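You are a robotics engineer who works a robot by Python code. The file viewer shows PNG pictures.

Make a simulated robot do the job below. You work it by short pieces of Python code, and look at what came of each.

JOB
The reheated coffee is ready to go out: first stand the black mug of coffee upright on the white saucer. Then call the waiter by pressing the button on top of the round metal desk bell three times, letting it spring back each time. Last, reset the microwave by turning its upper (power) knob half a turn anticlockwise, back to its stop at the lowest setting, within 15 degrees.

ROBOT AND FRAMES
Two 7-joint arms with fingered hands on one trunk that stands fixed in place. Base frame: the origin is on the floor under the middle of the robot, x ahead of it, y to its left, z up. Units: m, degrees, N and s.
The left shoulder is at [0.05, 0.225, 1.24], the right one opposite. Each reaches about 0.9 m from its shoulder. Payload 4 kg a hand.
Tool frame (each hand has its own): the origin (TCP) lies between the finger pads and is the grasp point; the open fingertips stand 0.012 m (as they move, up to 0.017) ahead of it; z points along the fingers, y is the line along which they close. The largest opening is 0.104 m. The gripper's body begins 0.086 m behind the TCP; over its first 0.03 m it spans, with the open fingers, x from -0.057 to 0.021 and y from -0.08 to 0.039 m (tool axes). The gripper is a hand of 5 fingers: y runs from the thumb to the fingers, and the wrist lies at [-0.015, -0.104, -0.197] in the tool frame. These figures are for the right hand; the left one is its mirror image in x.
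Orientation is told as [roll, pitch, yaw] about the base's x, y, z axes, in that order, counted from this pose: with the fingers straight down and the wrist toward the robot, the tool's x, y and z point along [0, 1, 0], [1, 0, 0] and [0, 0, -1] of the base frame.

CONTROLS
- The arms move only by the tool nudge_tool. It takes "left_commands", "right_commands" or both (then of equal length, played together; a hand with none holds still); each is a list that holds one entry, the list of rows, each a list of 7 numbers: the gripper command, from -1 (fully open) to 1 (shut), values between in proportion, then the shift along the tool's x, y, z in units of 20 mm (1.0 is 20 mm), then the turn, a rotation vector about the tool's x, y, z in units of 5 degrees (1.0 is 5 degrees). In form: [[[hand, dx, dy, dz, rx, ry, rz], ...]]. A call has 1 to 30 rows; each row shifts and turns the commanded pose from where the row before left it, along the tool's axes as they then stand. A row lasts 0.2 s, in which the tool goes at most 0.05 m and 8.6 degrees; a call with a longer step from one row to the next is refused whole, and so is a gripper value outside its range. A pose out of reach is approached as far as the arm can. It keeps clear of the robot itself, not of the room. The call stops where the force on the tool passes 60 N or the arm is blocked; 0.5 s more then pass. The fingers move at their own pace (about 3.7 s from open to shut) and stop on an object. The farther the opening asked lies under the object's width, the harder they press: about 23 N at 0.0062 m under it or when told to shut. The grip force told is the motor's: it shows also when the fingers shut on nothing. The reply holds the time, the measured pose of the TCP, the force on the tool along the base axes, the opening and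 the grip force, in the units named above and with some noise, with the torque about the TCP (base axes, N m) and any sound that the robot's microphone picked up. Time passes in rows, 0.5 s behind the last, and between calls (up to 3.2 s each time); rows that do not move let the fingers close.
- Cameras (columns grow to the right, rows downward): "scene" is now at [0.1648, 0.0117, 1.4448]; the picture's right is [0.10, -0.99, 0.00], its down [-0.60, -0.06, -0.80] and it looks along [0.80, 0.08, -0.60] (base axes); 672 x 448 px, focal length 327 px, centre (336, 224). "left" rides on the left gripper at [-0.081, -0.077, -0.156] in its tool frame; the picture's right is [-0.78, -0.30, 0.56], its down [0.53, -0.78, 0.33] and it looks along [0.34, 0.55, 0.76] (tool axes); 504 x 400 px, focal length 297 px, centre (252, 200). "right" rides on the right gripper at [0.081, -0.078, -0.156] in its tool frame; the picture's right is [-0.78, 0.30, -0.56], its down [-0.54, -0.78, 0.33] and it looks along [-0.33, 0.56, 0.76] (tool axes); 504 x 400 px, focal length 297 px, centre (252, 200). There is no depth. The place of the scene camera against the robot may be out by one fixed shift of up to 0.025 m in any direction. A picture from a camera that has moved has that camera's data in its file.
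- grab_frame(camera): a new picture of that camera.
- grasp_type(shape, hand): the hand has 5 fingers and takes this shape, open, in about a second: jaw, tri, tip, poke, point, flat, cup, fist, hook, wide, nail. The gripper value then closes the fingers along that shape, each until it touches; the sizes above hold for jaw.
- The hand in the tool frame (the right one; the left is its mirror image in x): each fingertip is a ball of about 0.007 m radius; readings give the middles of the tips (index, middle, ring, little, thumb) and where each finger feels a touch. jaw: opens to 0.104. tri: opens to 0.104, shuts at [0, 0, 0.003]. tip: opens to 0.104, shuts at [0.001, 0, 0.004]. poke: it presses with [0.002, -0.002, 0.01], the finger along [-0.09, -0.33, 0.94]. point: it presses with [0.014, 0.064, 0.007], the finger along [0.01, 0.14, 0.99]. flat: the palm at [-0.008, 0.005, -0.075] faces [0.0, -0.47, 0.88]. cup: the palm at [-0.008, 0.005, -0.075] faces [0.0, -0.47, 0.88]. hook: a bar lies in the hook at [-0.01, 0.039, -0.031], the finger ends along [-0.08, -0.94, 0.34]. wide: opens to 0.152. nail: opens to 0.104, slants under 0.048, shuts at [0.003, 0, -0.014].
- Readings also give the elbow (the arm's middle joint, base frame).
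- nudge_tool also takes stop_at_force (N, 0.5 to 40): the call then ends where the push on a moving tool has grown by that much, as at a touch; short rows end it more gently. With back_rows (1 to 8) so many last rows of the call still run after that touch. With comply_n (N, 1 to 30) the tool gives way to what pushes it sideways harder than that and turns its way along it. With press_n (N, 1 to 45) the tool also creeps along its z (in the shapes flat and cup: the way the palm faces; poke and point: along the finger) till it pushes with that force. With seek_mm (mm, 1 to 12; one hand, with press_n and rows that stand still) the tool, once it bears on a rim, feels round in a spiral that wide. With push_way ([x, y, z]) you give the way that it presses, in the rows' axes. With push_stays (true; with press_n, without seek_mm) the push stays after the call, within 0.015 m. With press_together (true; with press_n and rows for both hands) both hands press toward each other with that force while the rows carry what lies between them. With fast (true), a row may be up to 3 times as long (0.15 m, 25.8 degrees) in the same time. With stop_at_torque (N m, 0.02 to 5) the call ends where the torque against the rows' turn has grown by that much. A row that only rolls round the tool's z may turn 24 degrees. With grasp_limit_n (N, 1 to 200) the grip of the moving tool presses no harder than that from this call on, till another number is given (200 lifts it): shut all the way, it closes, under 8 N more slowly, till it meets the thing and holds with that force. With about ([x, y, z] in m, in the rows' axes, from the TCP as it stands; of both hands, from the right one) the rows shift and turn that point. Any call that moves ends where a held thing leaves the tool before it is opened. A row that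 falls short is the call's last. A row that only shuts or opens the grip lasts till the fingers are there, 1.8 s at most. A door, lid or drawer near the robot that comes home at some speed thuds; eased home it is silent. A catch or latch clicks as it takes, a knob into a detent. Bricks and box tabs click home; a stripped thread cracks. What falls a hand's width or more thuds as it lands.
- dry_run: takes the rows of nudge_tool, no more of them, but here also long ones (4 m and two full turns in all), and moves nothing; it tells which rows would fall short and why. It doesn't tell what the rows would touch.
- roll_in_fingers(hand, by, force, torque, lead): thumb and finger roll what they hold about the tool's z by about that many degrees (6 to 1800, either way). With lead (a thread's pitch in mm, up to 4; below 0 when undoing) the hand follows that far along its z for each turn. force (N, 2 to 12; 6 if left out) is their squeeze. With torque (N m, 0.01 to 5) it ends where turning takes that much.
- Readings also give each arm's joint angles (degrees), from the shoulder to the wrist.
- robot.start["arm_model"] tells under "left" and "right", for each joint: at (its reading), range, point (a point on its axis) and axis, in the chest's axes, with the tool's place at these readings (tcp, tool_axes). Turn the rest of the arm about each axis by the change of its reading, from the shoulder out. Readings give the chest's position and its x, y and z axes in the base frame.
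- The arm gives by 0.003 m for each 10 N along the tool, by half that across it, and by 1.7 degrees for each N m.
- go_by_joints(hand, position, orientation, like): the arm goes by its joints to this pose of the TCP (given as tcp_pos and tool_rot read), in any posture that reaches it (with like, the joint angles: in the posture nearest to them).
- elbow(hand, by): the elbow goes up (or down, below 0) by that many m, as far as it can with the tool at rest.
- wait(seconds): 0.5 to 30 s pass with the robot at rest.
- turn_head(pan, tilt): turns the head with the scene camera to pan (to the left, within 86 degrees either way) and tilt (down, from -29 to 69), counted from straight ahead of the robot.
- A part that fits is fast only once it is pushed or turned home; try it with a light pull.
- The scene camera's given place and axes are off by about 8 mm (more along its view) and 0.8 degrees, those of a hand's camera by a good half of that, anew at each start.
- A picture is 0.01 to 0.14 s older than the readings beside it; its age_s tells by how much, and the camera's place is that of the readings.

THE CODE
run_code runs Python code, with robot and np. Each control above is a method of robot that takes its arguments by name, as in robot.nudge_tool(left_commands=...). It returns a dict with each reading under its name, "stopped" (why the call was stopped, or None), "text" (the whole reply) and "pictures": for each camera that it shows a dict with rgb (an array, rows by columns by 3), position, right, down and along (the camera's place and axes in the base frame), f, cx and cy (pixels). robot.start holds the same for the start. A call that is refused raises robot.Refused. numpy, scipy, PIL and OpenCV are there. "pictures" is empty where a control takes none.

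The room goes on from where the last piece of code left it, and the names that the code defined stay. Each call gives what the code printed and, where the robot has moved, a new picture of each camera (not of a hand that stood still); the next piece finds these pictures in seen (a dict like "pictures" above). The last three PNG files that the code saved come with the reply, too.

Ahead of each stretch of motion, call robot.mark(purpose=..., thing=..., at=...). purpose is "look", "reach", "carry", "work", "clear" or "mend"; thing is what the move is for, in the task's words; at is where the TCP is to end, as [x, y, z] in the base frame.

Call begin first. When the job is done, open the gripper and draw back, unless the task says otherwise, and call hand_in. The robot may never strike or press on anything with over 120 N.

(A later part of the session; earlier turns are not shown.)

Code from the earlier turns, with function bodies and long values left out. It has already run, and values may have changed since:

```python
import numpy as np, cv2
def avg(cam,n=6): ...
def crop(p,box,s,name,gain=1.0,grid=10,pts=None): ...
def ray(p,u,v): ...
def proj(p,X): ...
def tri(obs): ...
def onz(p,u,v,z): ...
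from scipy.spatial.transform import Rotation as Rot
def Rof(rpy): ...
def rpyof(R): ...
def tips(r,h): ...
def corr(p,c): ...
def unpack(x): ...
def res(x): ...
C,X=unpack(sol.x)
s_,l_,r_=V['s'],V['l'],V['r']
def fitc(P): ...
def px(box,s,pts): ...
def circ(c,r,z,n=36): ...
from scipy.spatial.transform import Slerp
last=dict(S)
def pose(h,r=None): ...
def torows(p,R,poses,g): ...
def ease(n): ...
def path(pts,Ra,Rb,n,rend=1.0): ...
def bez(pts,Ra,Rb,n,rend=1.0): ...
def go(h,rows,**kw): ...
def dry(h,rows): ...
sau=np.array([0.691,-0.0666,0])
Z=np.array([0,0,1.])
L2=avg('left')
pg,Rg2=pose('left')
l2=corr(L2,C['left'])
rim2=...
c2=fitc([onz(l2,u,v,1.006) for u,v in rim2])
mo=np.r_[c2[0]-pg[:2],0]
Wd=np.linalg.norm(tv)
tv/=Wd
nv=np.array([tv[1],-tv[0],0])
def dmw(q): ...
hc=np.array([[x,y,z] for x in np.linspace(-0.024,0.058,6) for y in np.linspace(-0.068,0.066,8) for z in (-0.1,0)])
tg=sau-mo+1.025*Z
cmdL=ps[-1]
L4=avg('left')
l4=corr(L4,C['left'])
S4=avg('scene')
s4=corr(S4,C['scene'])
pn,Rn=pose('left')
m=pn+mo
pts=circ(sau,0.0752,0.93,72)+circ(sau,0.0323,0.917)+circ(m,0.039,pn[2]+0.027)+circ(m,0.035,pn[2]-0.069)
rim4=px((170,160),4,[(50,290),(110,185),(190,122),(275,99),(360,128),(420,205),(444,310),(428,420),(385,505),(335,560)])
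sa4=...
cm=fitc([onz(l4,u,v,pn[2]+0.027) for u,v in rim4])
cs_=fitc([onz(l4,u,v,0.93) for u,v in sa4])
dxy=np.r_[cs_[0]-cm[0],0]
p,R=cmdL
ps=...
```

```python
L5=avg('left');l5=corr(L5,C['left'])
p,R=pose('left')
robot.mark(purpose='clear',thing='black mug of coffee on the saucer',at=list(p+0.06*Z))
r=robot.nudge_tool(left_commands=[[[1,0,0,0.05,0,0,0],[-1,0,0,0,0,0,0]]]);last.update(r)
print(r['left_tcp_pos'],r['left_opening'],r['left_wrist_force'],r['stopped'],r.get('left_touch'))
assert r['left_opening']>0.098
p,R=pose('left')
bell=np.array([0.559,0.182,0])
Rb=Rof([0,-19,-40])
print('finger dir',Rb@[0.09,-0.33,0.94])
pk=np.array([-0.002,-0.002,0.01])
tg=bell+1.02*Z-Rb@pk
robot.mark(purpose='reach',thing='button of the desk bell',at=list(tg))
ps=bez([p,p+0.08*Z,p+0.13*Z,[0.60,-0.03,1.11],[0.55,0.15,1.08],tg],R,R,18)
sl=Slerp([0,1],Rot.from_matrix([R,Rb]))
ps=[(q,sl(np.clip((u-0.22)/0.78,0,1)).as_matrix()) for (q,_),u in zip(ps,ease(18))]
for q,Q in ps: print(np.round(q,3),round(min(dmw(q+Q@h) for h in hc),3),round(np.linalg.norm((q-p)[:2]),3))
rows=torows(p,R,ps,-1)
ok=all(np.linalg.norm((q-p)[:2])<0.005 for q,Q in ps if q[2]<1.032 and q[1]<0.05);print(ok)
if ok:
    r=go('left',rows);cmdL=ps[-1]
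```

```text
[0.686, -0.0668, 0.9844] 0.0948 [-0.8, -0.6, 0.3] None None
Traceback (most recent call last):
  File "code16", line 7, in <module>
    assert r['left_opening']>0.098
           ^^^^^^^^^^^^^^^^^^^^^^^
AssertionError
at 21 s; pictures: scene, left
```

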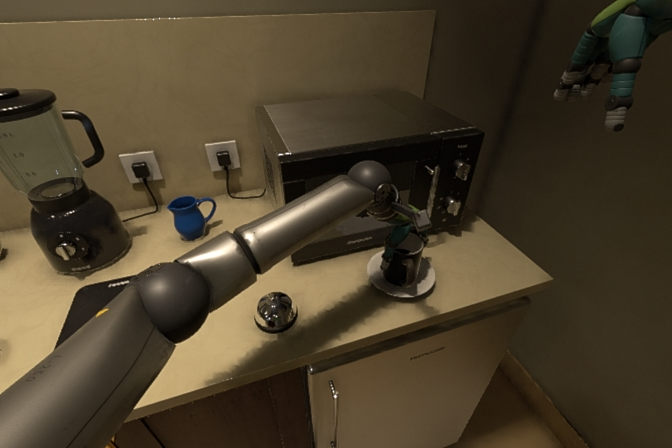

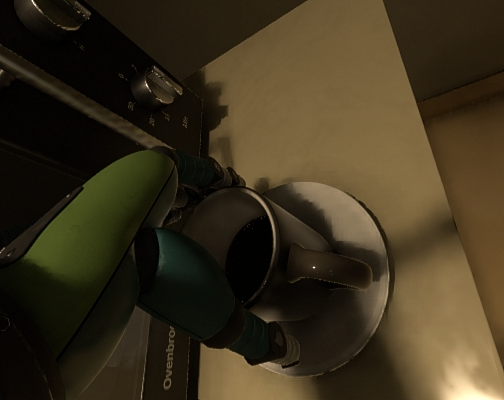

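```python
p,R=pose('left')
bell=np.array([0.559,0.182,0])
Rb=Rof([0,-19,-40])
print('finger dir',Rb@[0.09,-0.33,0.94])
pk=np.array([-0.002,-0.002,0.01])
tg=bell+1.015*Z-Rb@pk
ps=bez([p,p+0.08*Z,p+0.13*Z,[0.60,-0.03,1.11],[0.55,0.15,1.08],tg],R,R,18)
sl=Slerp([0,1],Rot.from_matrix([R,Rb]))
ps=[(q,sl(np.clip((u-0.22)/0.78,0,1)).as_matrix()) for (q,_),u in zip(ps,ease(18))]
cl=[min(dmw(q+Q@h) for h in hc) for q,Q in ps]
for (q,Q),c in zip(ps,cl): print(np.round(q,3),round(c,3),round(np.linalg.norm((q-p)[:2]),3))
rows=torows(p,R,ps,-1)
ok=all(np.linalg.norm((q-p)[:2])<0.005 for q,Q in ps if q[2]<1.032 and q[1]<0.05) and min(cl)>0.03 and (Rb@[0.09,-0.33,0.94])[2]<-0.98;print(ok)
if ok:
    robot.mark(purpose='reach',thing='button of the desk bell',at=list(tg))
    r=go('left',rows);cmdL=ps[-1]
```

```text
finger dir [ 0.05326453  0.07279241 -0.99622495]
[ 0.686 -0.067  0.987] 0.038 0.0
[ 0.686 -0.067  0.996] 0.038 0.0
[ 0.686 -0.067  1.01 ] 0.038 0.0
[ 0.685 -0.066  1.029] 0.039 0.002
[ 0.68  -0.063  1.052] 0.041 0.007
[ 0.669 -0.054  1.075] 0.048 0.022
[ 0.65  -0.034  1.089] 0.056 0.048
[ 0.631 -0.009  1.093] 0.063 0.08
[0.613 0.019 1.092] 0.066 0.113
[0.597 0.048 1.088] 0.068 0.145
[0.584 0.077 1.081] 0.067 0.176
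[0.574 0.104 1.072] 0.065 0.205
[0.566 0.129 1.063] 0.061 0.23
[0.561 0.15  1.053] 0.056 0.25
[0.559 0.166 1.043] 0.053 0.265
[0.558 0.177 1.034] 0.052 0.275
[0.559 0.183 1.028] 0.052 0.28
[0.559 0.184 1.025] 0.052 0.281
True
time: 24.9
left_tcp_pos: [0.5585, 0.1839, 1.0254]
left_tool_rot: [0.0, -19.1, -39.8]
left_wrist_force: [-0.9, 0.7, -0.5]
left_wrist_torque: [0.0, 0.0, -0.01]
left_opening: 0.0948
left_gripper_force: 0.0
left_shape: jaw
left_fingertips: [[-0.0056, 0.0575, 0.0022], [0.0111, 0.0588, 0.0035], [0.0281, 0.059, 0.0001], [0.0439, 0.0573, -0.0189], [-0.0001, -0.059, 0.0014]]
left_joint angles: [49.8, 60.1, -51.4, 113.8, 66.4, -43.6, 8.5]
left_elbow: [0.201, 0.5178, 1.1305]
right_tcp_pos: [0.5906, -0.2397, 1.3226]
right_tool_rot: [0.1, 0.0, -0.2]
right_wrist_force: [0.5, 0.1, -0.3]
right_wrist_torque: [-0.05, -0.01, 0.02]
right_opening: 0.1038
right_gripper_force: 0.0
right_shape: jaw
right_fingertips: [[0.0063, 0.0578, 0.0033], [-0.0109, 0.0588, 0.004], [-0.0283, 0.0588, -0.0001], [-0.0428, 0.057, -0.0188], [0.0, -0.0591, 0.002]]
right_joint angles: [105.3, 42.5, -63.6, 87.3, -106.6, 100.2, -140.3]
right_elbow: [0.3069, -0.4452, 1.3212]
left joints allow a turn about the tool's z of: [180.0, -150.0]
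chest position: [0.0009, -0.0006, 1.2402]
chest axes: [[1.0, 0.0, 0.0], [0.0, 1.0, 0.0], [0.0, 0.0, 1.0]]
head pan, tilt: [5.8, 36.8]
at 25 s; pictures: scene, left
```

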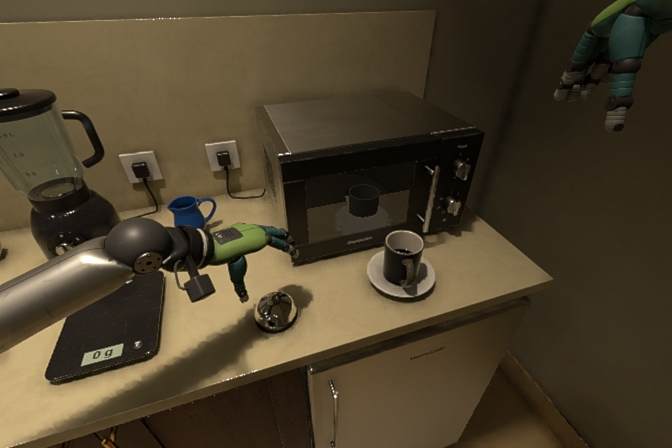

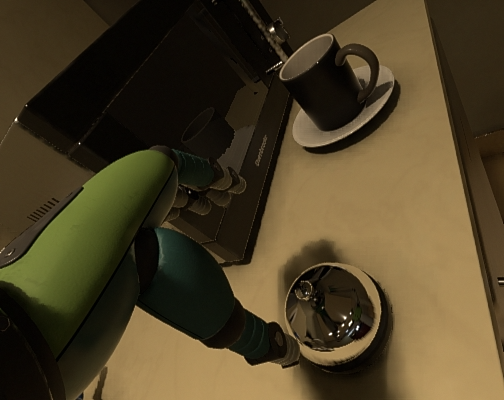

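```python
L6=avg('left');l6=corr(L6,C['left'])
r=robot.grasp_type(shape='poke',hand='left');last.update(r);print('\n'.join(l for l in r['text'].split('\n') if not l.startswith('right')))
L7=avg('left');l7=corr(L7,C['left']);S7=avg('scene');s7=corr(S7,C['scene'])
pts=[bell+z*Z for z in (0.91,0.95,0.96,0.97)]+list(tips(last,'left'))
crop(l7,(230,210,410,390),6,'a.png',1.6,pts=pts)
crop(s7,(235,255,315,340),11,'b.png',1.6,pts=pts)
crop(l_,(360,240,440,320),11,'c.png',1.6,pts=pts)
```

```text
time: 28.6
left_tcp_pos: [0.5585, 0.184, 1.0253]
left_tool_rot: [0.0, -19.1, -39.7]
left_wrist_force: [0.2, -0.2, -0.1]
left_wrist_torque: [-0.03, -0.01, -0.01]
left_opening: 0.0003
left_gripper_force: 0.0
left_shape: poke
left_fingertips: [[-0.001, 0.0118, 0.0066], [0.0086, -0.0027, -0.0417], [0.0256, -0.0069, -0.0518], [0.0379, -0.0091, -0.056], [-0.0363, 0.0394, -0.0304]]
left_joint angles: [49.8, 60.1, -51.5, 113.8, 66.4, -43.6, 8.6]
left_elbow: [0.201, 0.5178, 1.1305]
chest position: [0.0009, -0.0006, 1.2402]
chest axes: [[1.0, 0.0, 0.0], [0.0, 1.0, 0.0], [0.0, 0.0, 1.0]]
head pan, tilt: [5.8, 36.8]
at 29 s; pictures: scene, left, a.png, b.png, c.png
```

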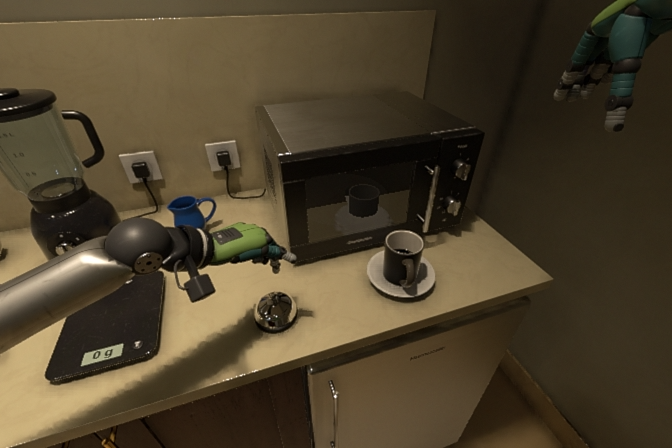

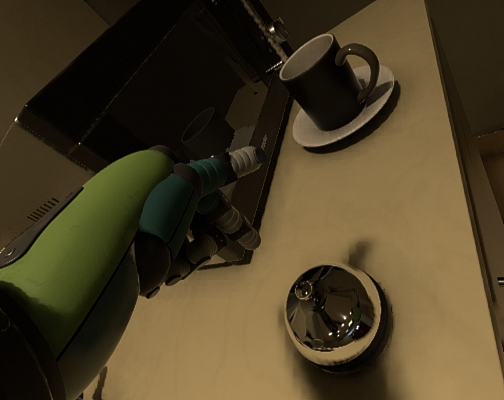

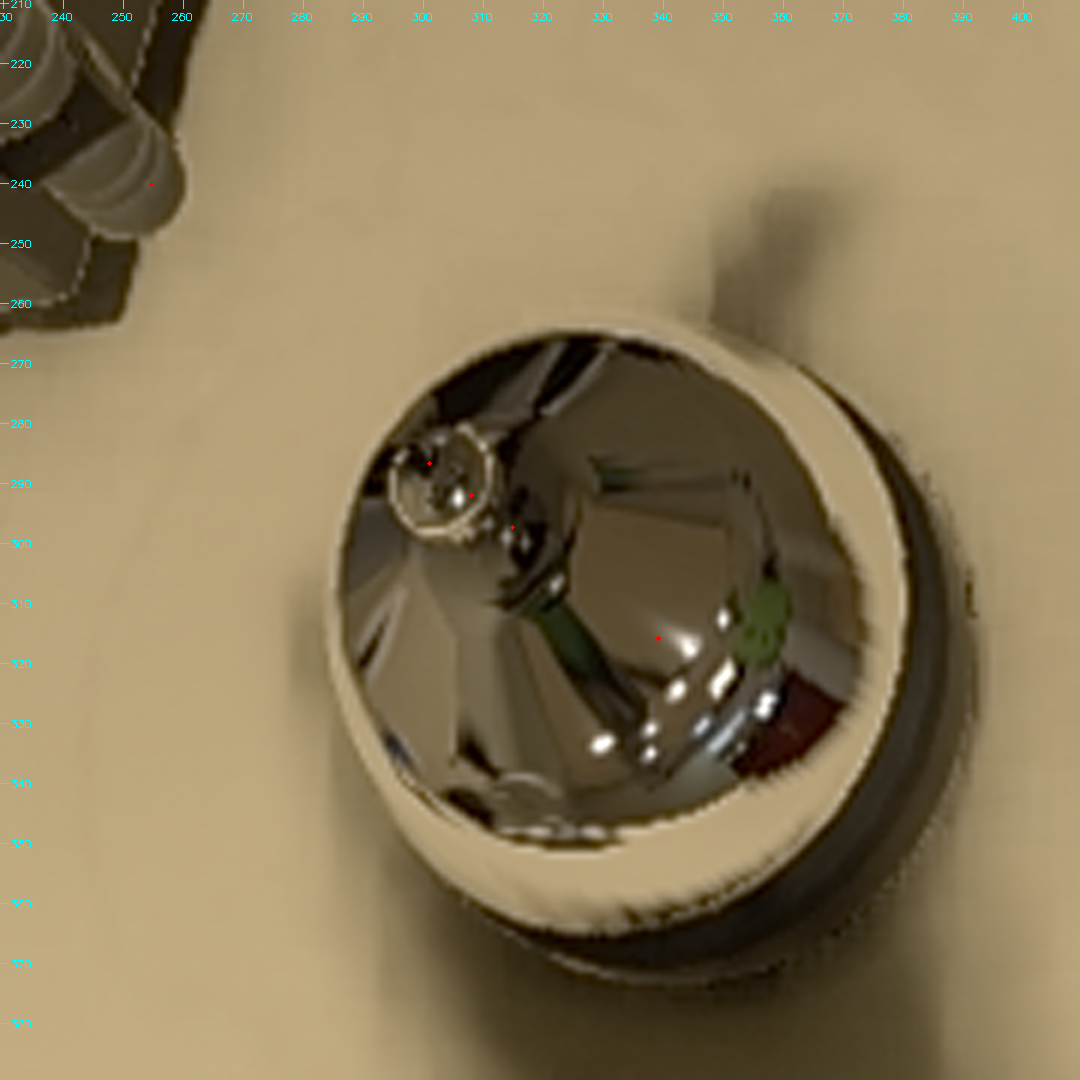

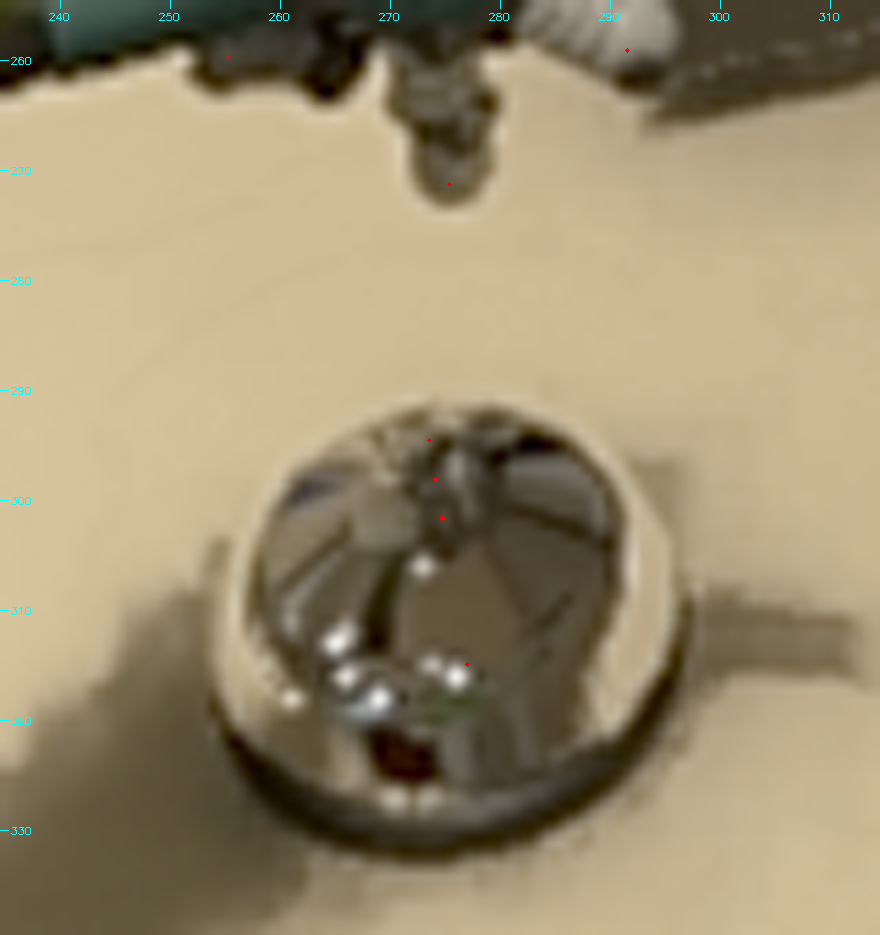

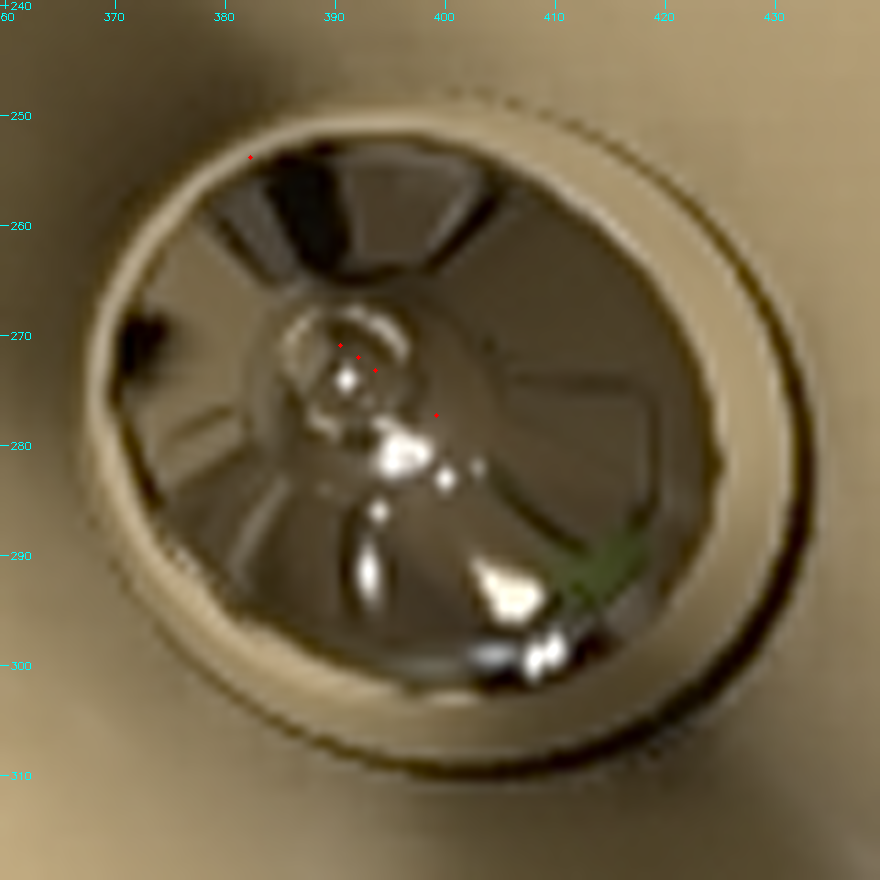

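```python
print(tri([(l7,303.5,289.3),(l_,391,273)]),tri([(l7,303.5,289.3),(l_,391,273),(s7,273.5,295.5)]))
base=px((230,210),6,[(490,925),(560,965),(680,986),(800,950),(900,865),(960,760),(980,660)])
print('base',fitc([onz(l7,u,v,0.912) for u,v in base]))
r=robot.grab_frame(camera='left');print(r['text'])
print(dry('left',[[-1,0,0,0,0,0,0]]).keys())
```

```text
(array([0.5566, 0.1828, 0.9692]), [0.0001, 0.0001]) (array([0.557 , 0.1824, 0.9689]), [0.0003, 0.0006, 0.0009])
base (array([0.5603, 0.1811]), np.float64(0.0455), array([ 0.    , -0.0001,  0.0001,  0.    , -0.0001,  0.    ,  0.    ]))
taken
every row is in reach
left fingertips at the last pose, as now bent (base frame): [[0.57, 0.176, 1.023], [0.552, 0.202, 1.064], [0.557, 0.219, 1.072], [0.563, 0.231, 1.076], [0.557, 0.139, 1.068]]
dict_keys(['stopped', 'text', 'every row is in reach', 'left fingertips at the last pose, as now bent (base frame)', 'pictures'])
at 29 s; pictures: scene
```

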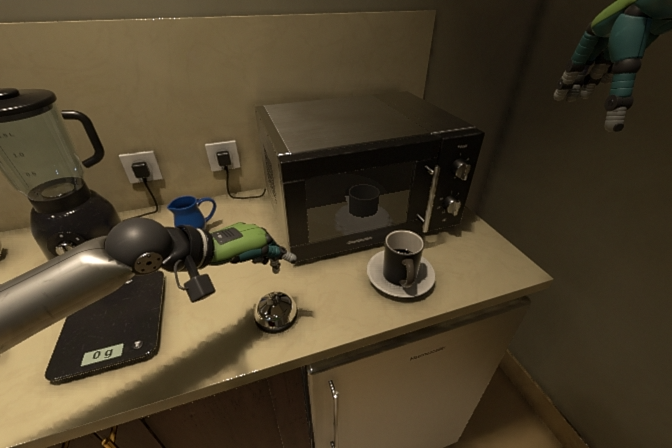

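```python
L8=avg('left');l8=corr(L8,C['left']);S8=avg('scene');s8=corr(S8,C['scene'])
p,R=pose('left')
crop(l8,(100,120,300,320),5,'a.png',2.2,pts=list(tips(last,'left'))+[p+R@pk])
crop(s8,(200,210,310,290),9,'b.png',2.0,pts=list(tips(last,'left'))+[p+R@pk])
print(np.abs(L8['rgb']-L7['rgb'])[130:300,130:280].mean())
```

```text
0.35553376906318074
at 29 s; pictures: a.png, b.png
```

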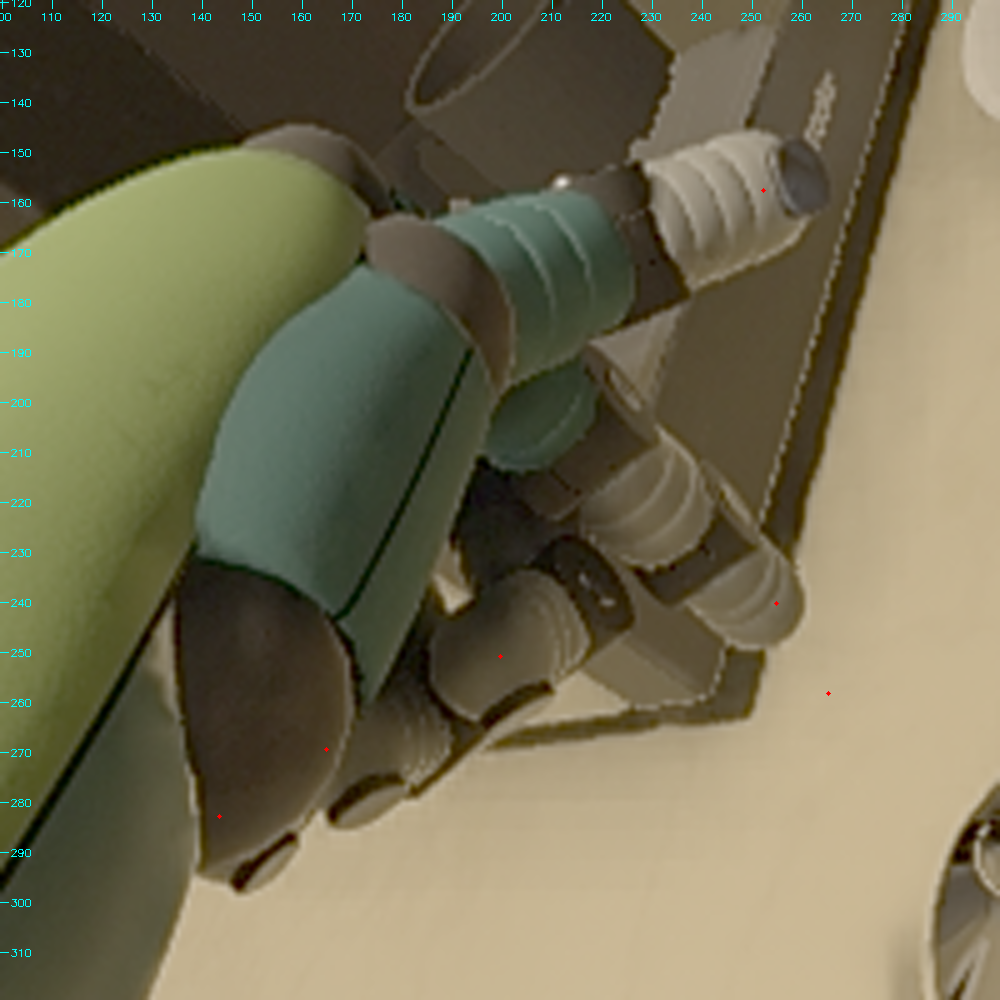

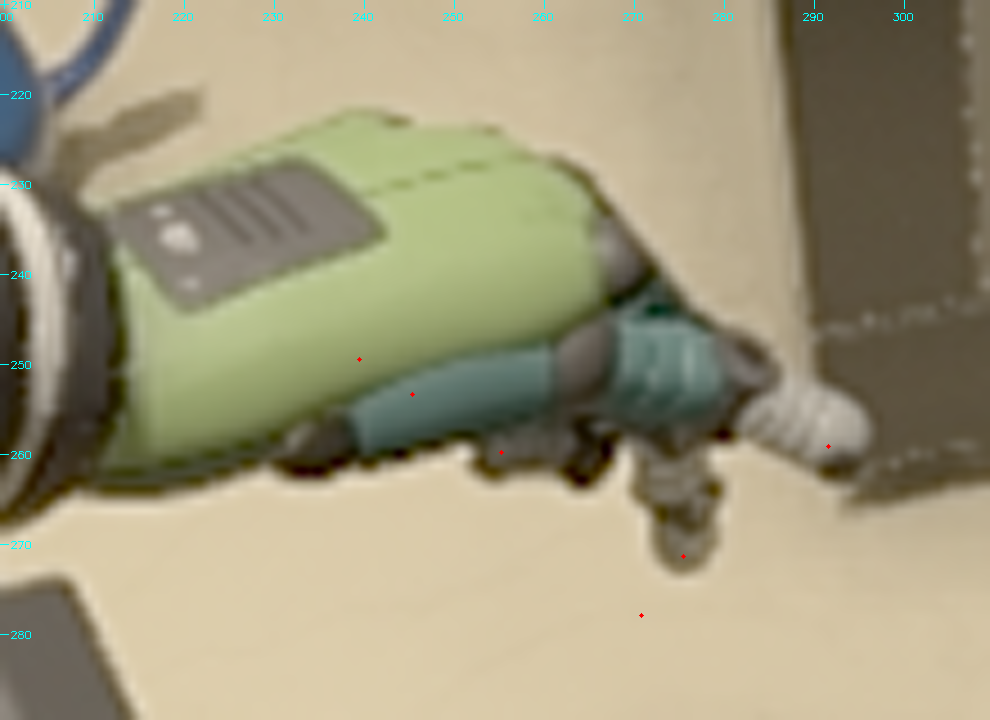

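```python
def go(h,rows,**kw):
    r=robot.nudge_tool(**{h+'_commands':[rows]},**kw); last.update(r)
    o='right' if h=='left' else 'left'
    print('\n'.join(l for l in r['text'].split('\n') if not l.startswith((o,'chest','head')))); return r
btn=np.array([0.5575,0.1822,0.969])
tipt=np.array([-0.001,0.0118,0.0055])
p,R=pose('left')
tg=btn+0.019*Z-R@tipt
robot.mark(purpose='reach',thing='button of the desk bell',at=list(tg))
r=go('left',torows(p,R,bez([p,tg+0.012*Z,tg],R,R,4),-1))
L9=avg('left');l9=corr(L9,C['left']);S9=avg('scene');s9=corr(S9,C['scene'])
p,R=pose('left')
pts=[p+R@tipt-d*Z for d in (0,0.007,0.019)]+circ(btn,0.0075,0.969,12)
crop(l9,(220,200,340,320),8,'a.png',1.8,pts=pts)
crop(s9,(235,255,315,340),11,'b.png',1.6,pts=pts)
```

```text
time: 29.9
left_tcp_pos: [0.549, 0.1915, 0.9884]
left_tool_rot: [0.0, -19.1, -39.8]
left_wrist_force: [0.7, -0.5, -0.1]
left_wrist_torque: [0.0, -0.01, 0.0]
left_opening: 0.0003
left_gripper_force: 0.1
left_shape: poke
left_fingertips: [[-0.0025, 0.0003, 0.0024], [0.0091, -0.0044, -0.0468], [0.0253, -0.007, -0.0552], [0.0372, -0.0094, -0.0624], [-0.0066, -0.0027, -0.0411]]
left_joint angles: [45.0, 61.7, -52.4, 113.9, 64.1, -38.6, 7.8]
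left_elbow: [0.1879, 0.5262, 1.1213]
left joints allow a turn about the tool's z of: [180.0, -100.0]
at 30 s; pictures: scene, left, a.png, b.png
```

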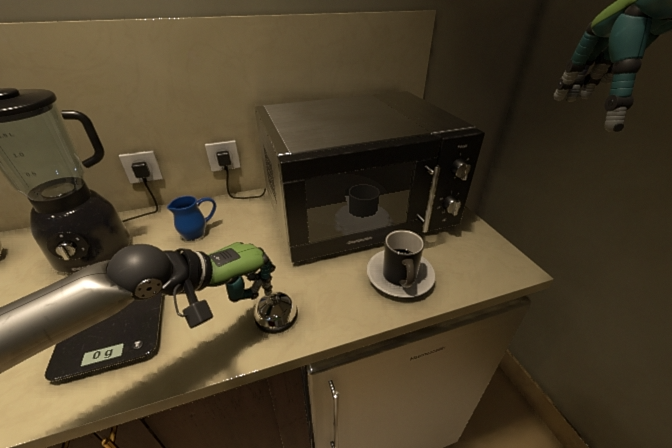

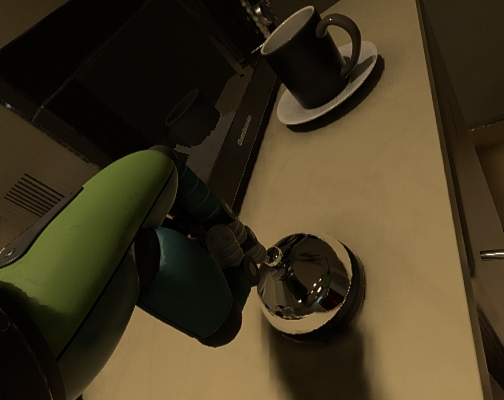

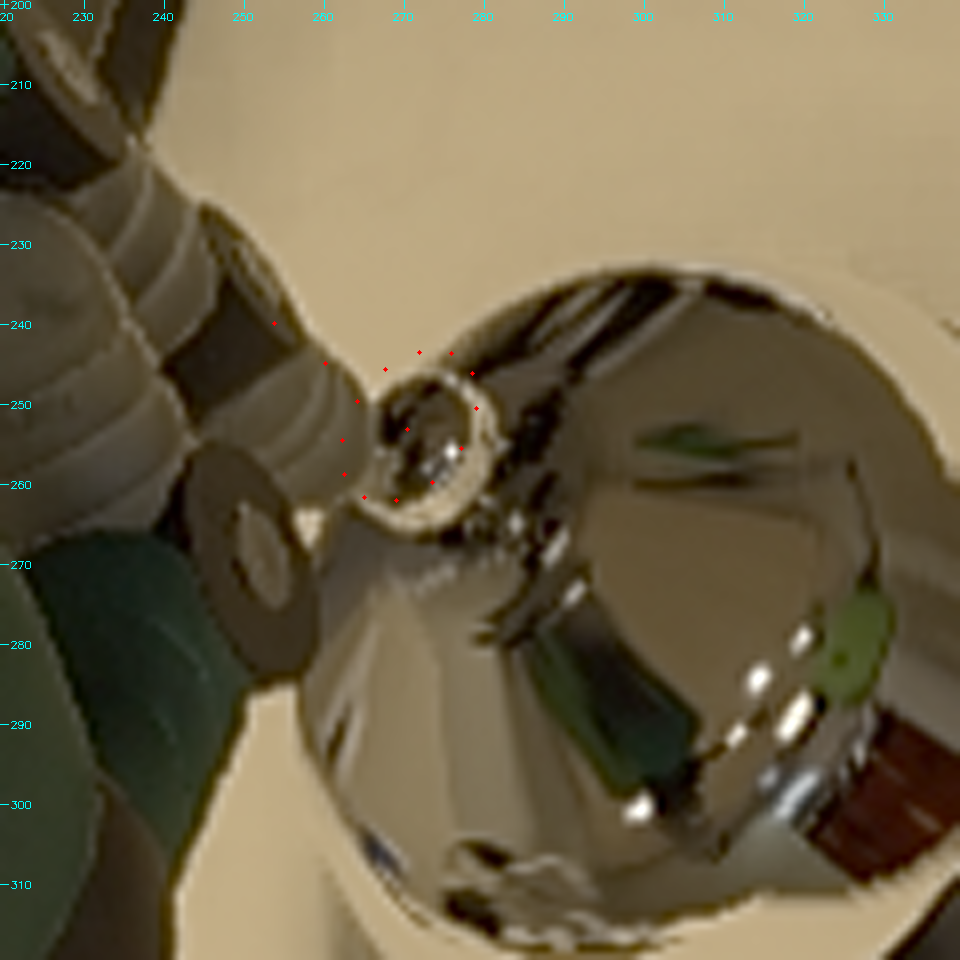

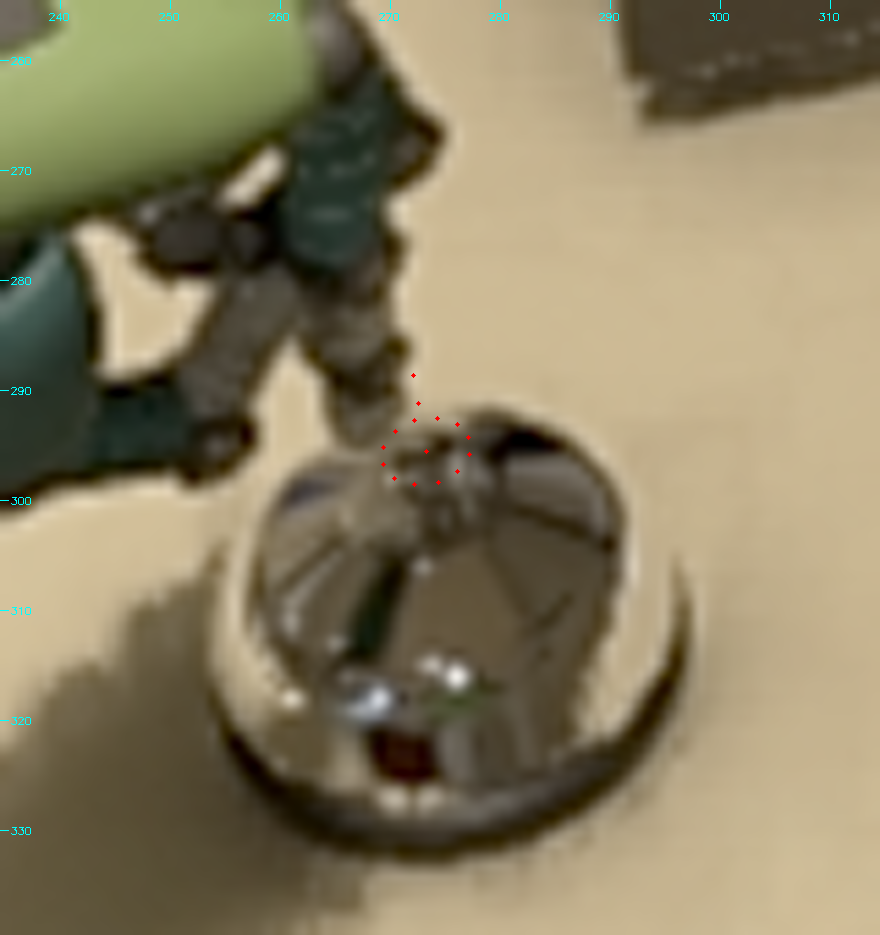

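```python
print(tri([(l7,303.5,289.3),(l_,391,273),(l9,272.6,256)]),tri([(l7,303.5,289.3),(l_,391,273),(l9,272.6,256),(s9,273.3,296)]))
for z in (0.963,0.966,0.969): print(z,np.round(onz(l9,272.6,256,z),4),np.round(onz(l7,303.5,289.3,z),4),np.round(onz(l_,391,273,z),4),np.round(onz(s9,273.3,296,z),4))
tipt=np.array([-0.002,0.0003,0.003]);T=p+R@tipt
o,d=ray(l9,257.3,253.6);print('tip',T,o+d*((T-o)@d),tri([(l9,257.3,253.6),(s9,267.9,291.5)]))
crop(l9,(230,210,390,370),6,'a.png',1.8,pts=circ([0.5585,0.1822],0.0445,0.913))
```

```text
(array([0.5573, 0.183 , 0.9668]), [0.001, 0.0002, 0.0008]) (array([0.5576, 0.1829, 0.9668]), [0.0008, 0.0005, 0.001, 0.0006])
0.963 [0.5604 0.1827 0.963 ] [0.5617 0.1821 0.963 ] [0.5579 0.1835 0.963 ] [0.5615 0.1839 0.963 ]
0.966 [0.5571 0.1833 0.966 ] [0.5592 0.1824 0.966 ] [0.5573 0.1832 0.966 ] [0.5589 0.1829 0.966 ]
0.969 [0.5538 0.1838 0.969 ] [0.5567 0.1827 0.969 ] [0.5566 0.1829 0.969 ] [0.5564 0.1819 0.969 ]
tip [0.54869177 0.18915361 0.98566332] [0.54894534 0.18962379 0.98589519] (array([0.5532, 0.1894, 0.9832]), [0.0006, 0.0006])
at 30 s; pictures: a.png
```

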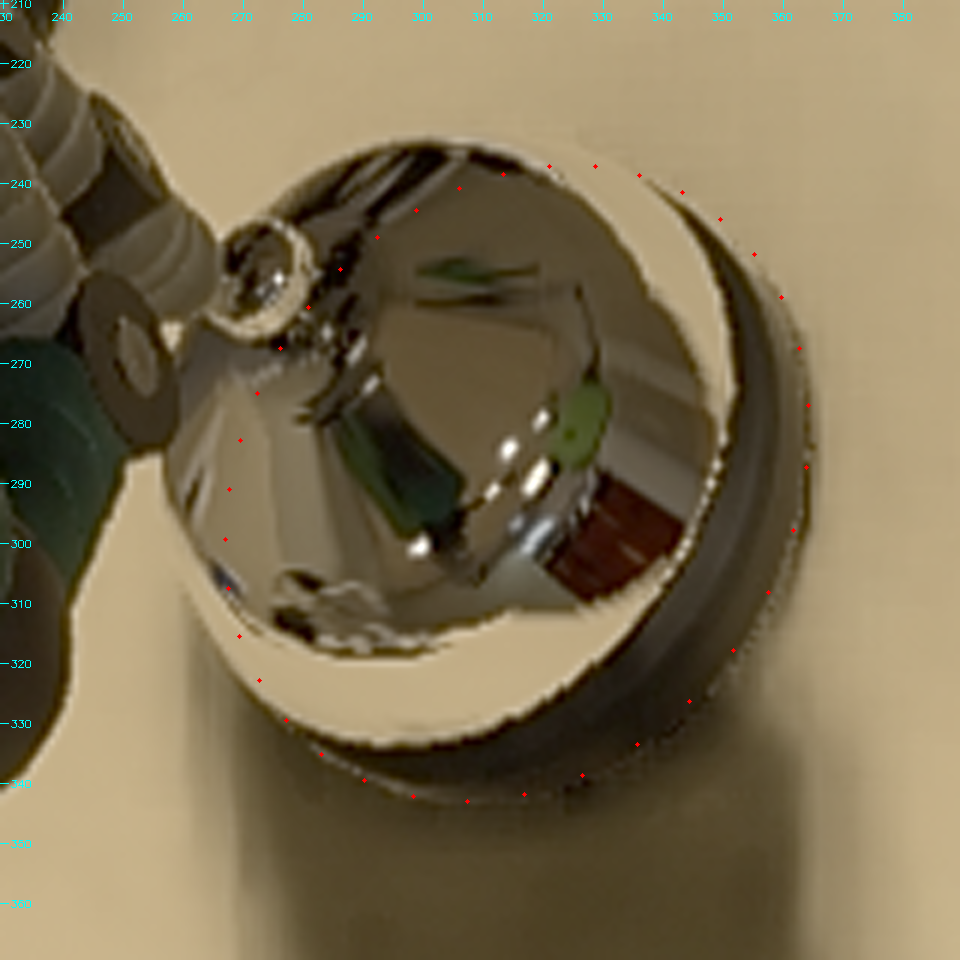

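```python
p,R=pose('left')
dxy=np.array([0.0082,-0.0065,0])
robot.mark(purpose='work',thing='button of the desk bell, first press',at=list(p+dxy-0.016*Z))
seq=[(0.5,0.001),(1,0.003),(1,0.006),(1,0.009),(1,0.012),(1,0.0145),(1,0.017),(1,0.019),(1,0.0205),(1,0.0135),(1,0.0065)]
r=go('left',torows(p,R,[(p+a*dxy-d*Z,R) for a,d in seq],-1),stop_at_force=7,back_rows=2)
```

```text
time: 33.0
left_tcp_pos: [0.5573, 0.1843, 0.9813]
left_tool_rot: [0.0, -19.1, -39.8]
left_wrist_force: [-0.3, 1.1, 0.0]
left_wrist_torque: [-0.01, -0.02, -0.01]
left_opening: 0.0003
left_gripper_force: 0.0
left_shape: poke
left_fingertips: [[-0.0015, 0.0021, 0.0045], [0.0091, -0.0044, -0.0468], [0.0253, -0.007, -0.0552], [0.0372, -0.0094, -0.0624], [-0.0054, -0.0028, -0.0414]]
left_joint angles: [44.9, 59.6, -52.7, 112.2, 62.9, -38.8, 7.6]
left_elbow: [0.1923, 0.5182, 1.1158]
left joints allow a turn about the tool's z of: [180.0, -100.0]
a touch in row 10; it went on from row 11
heard: click
at 33 s; pictures: scene, left
```

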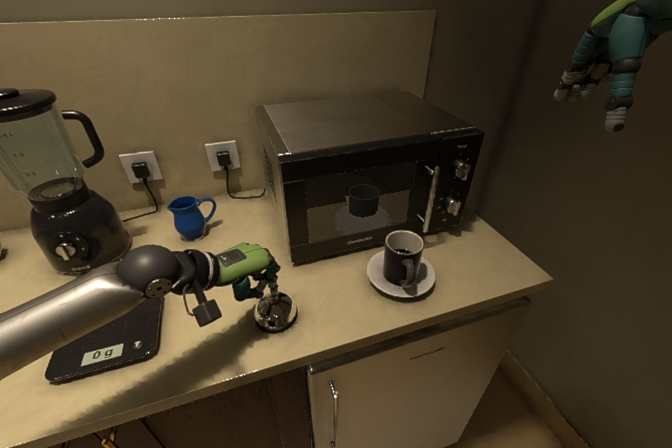

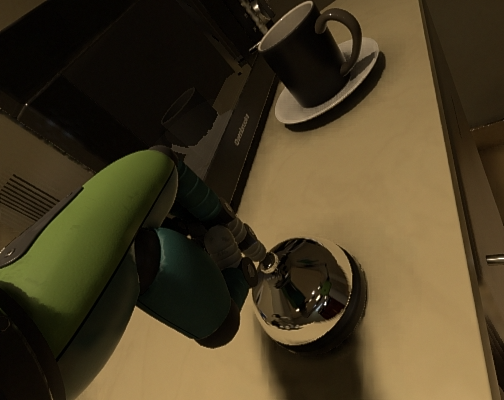

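```python
L10=avg('left');l10=corr(L10,C['left']);S10=avg('scene');s10=corr(S10,C['scene'])
p,R=pose('left');btn=np.array([0.5571,0.1833,0.966])
pts=[p+R@tipt-d*Z for d in (0,0.007)]+circ(btn,0.0075,0.966,12)+circ([0.5585,0.1822],0.0445,0.913)
crop(l10,(225,210,385,370),6,'a.png',1.8,pts=pts)
crop(s10,(235,255,315,340),11,'b.png',1.6,pts=pts)
```

```text
at 33 s; pictures: a.png, b.png
```

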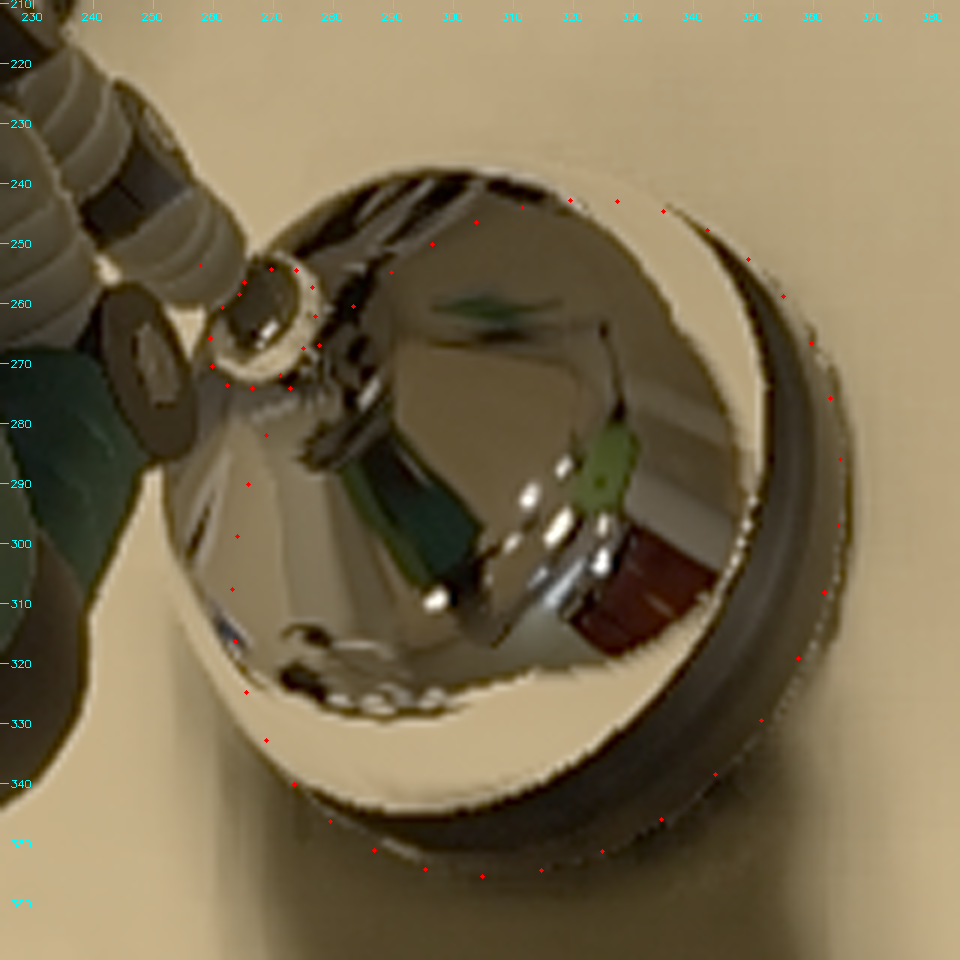

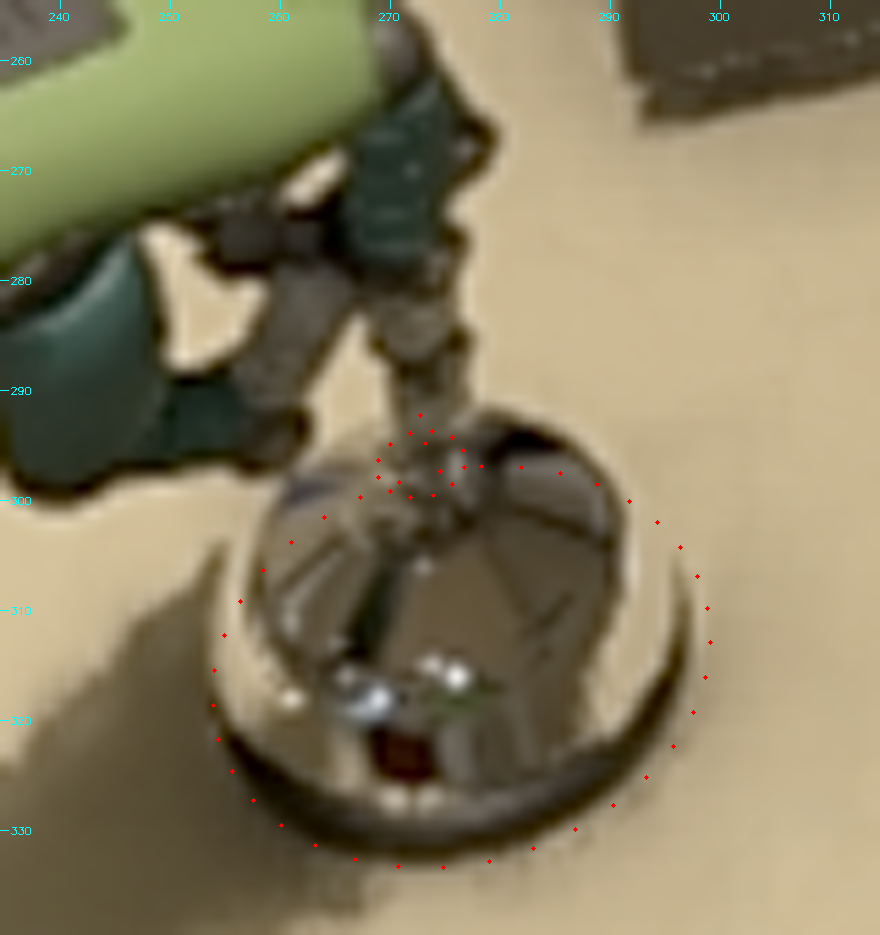

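```python
def press(n):
    p,R=pose('left')
    robot.mark(purpose='work',thing='button of the desk bell, %s press'%n,at=[p[0],p[1],0.968])
    D=p[2]-0.9665;k=int(np.ceil(D/0.0028))
    ds=list(np.linspace(0,D,k+1)[1:])+[D+0.0003,D-0.008,D-0.016]
    return go('left',torows(p,R,[(p-d*Z,R) for d in ds],-1),stop_at_force=7,back_rows=2)
r=press('second')
```

```text
time: 35.7
left_tcp_pos: [0.5569, 0.1863, 0.9907]
left_tool_rot: [0.5, -19.2, -39.8]
left_wrist_force: [-0.5, 0.5, 0.2]
left_wrist_torque: [-0.02, 0.01, 0.02]
left_opening: 0.0003
left_gripper_force: 0.0
left_shape: poke
left_fingertips: [[-0.002, 0.0011, 0.003], [0.0091, -0.0044, -0.0468], [0.0253, -0.007, -0.0552], [0.0372, -0.0094, -0.0624], [-0.0054, -0.0028, -0.0414]]
left_joint angles: [45.5, 59.9, -52.1, 113.0, 63.1, -39.9, 7.8]
left_elbow: [0.193, 0.5168, 1.1181]
left joints allow a turn about the tool's z of: [180.0, -100.0]
a touch in row 6; it went on from row 8
heard: click
at 36 s; pictures: scene, left
```

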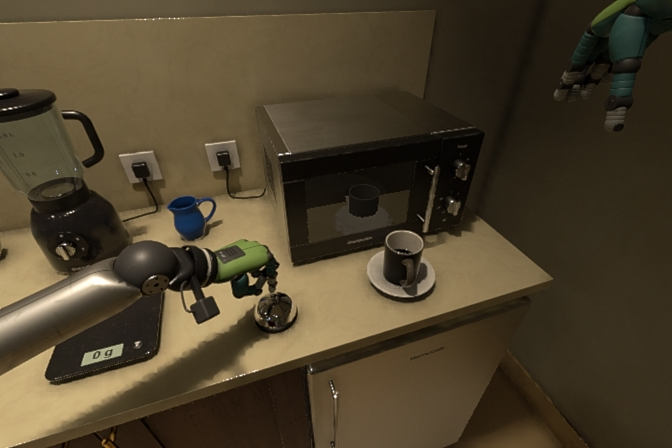

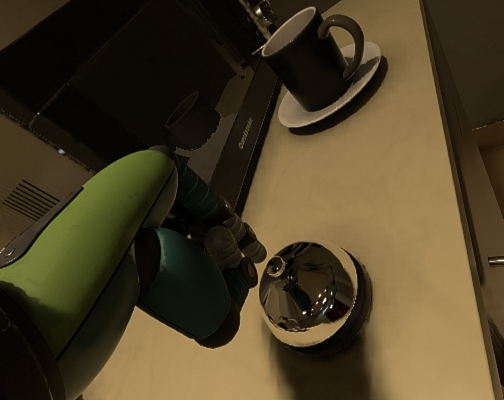

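```python
p,R=pose('left')
robot.mark(purpose='work',thing='button of the desk bell, third press',at=[0.5573,0.184,0.97])
dxy=np.array([0.5573-p[0],0.184-p[1],0])
seq=[(0.5,0.986),(1,0.9815),(1,0.9785),(1,0.976),(1,0.9738),(1,0.9714),(1,0.969),(1,0.9665),(1,0.9662),(1,0.9745),(1,0.9825)]
r=go('left',torows(p,R,[(np.r_[(p+a*dxy)[:2],z],R) for a,z in seq],-1),stop_at_force=7,back_rows=2)
crop(l4,(0,0,230,170),5,'a.png',2.4)
crop(l5,(0,0,230,170),5,'b.png',2.4)
```

```text
time: 38.8
left_tcp_pos: [0.5585, 0.1844, 0.9896]
left_tool_rot: [0.4, -19.2, -40.0]
left_wrist_force: [0.0, 0.3, 0.4]
left_wrist_torque: [-0.03, 0.01, -0.01]
left_opening: 0.0003
left_gripper_force: 0.0
left_shape: poke
left_fingertips: [[-0.002, 0.0011, 0.003], [0.0091, -0.0044, -0.0468], [0.0253, -0.007, -0.0552], [0.0372, -0.0094, -0.0624], [-0.0054, -0.0028, -0.0414]]
left_joint angles: [45.5, 59.5, -51.9, 112.8, 62.9, -40.2, 7.9]
left_elbow: [0.1938, 0.5179, 1.1148]
left joints allow a turn about the tool's z of: [180.0, -100.0]
a touch in row 8; it went on from row 10
heard: click
at 39 s; pictures: scene, a.png, b.png
```

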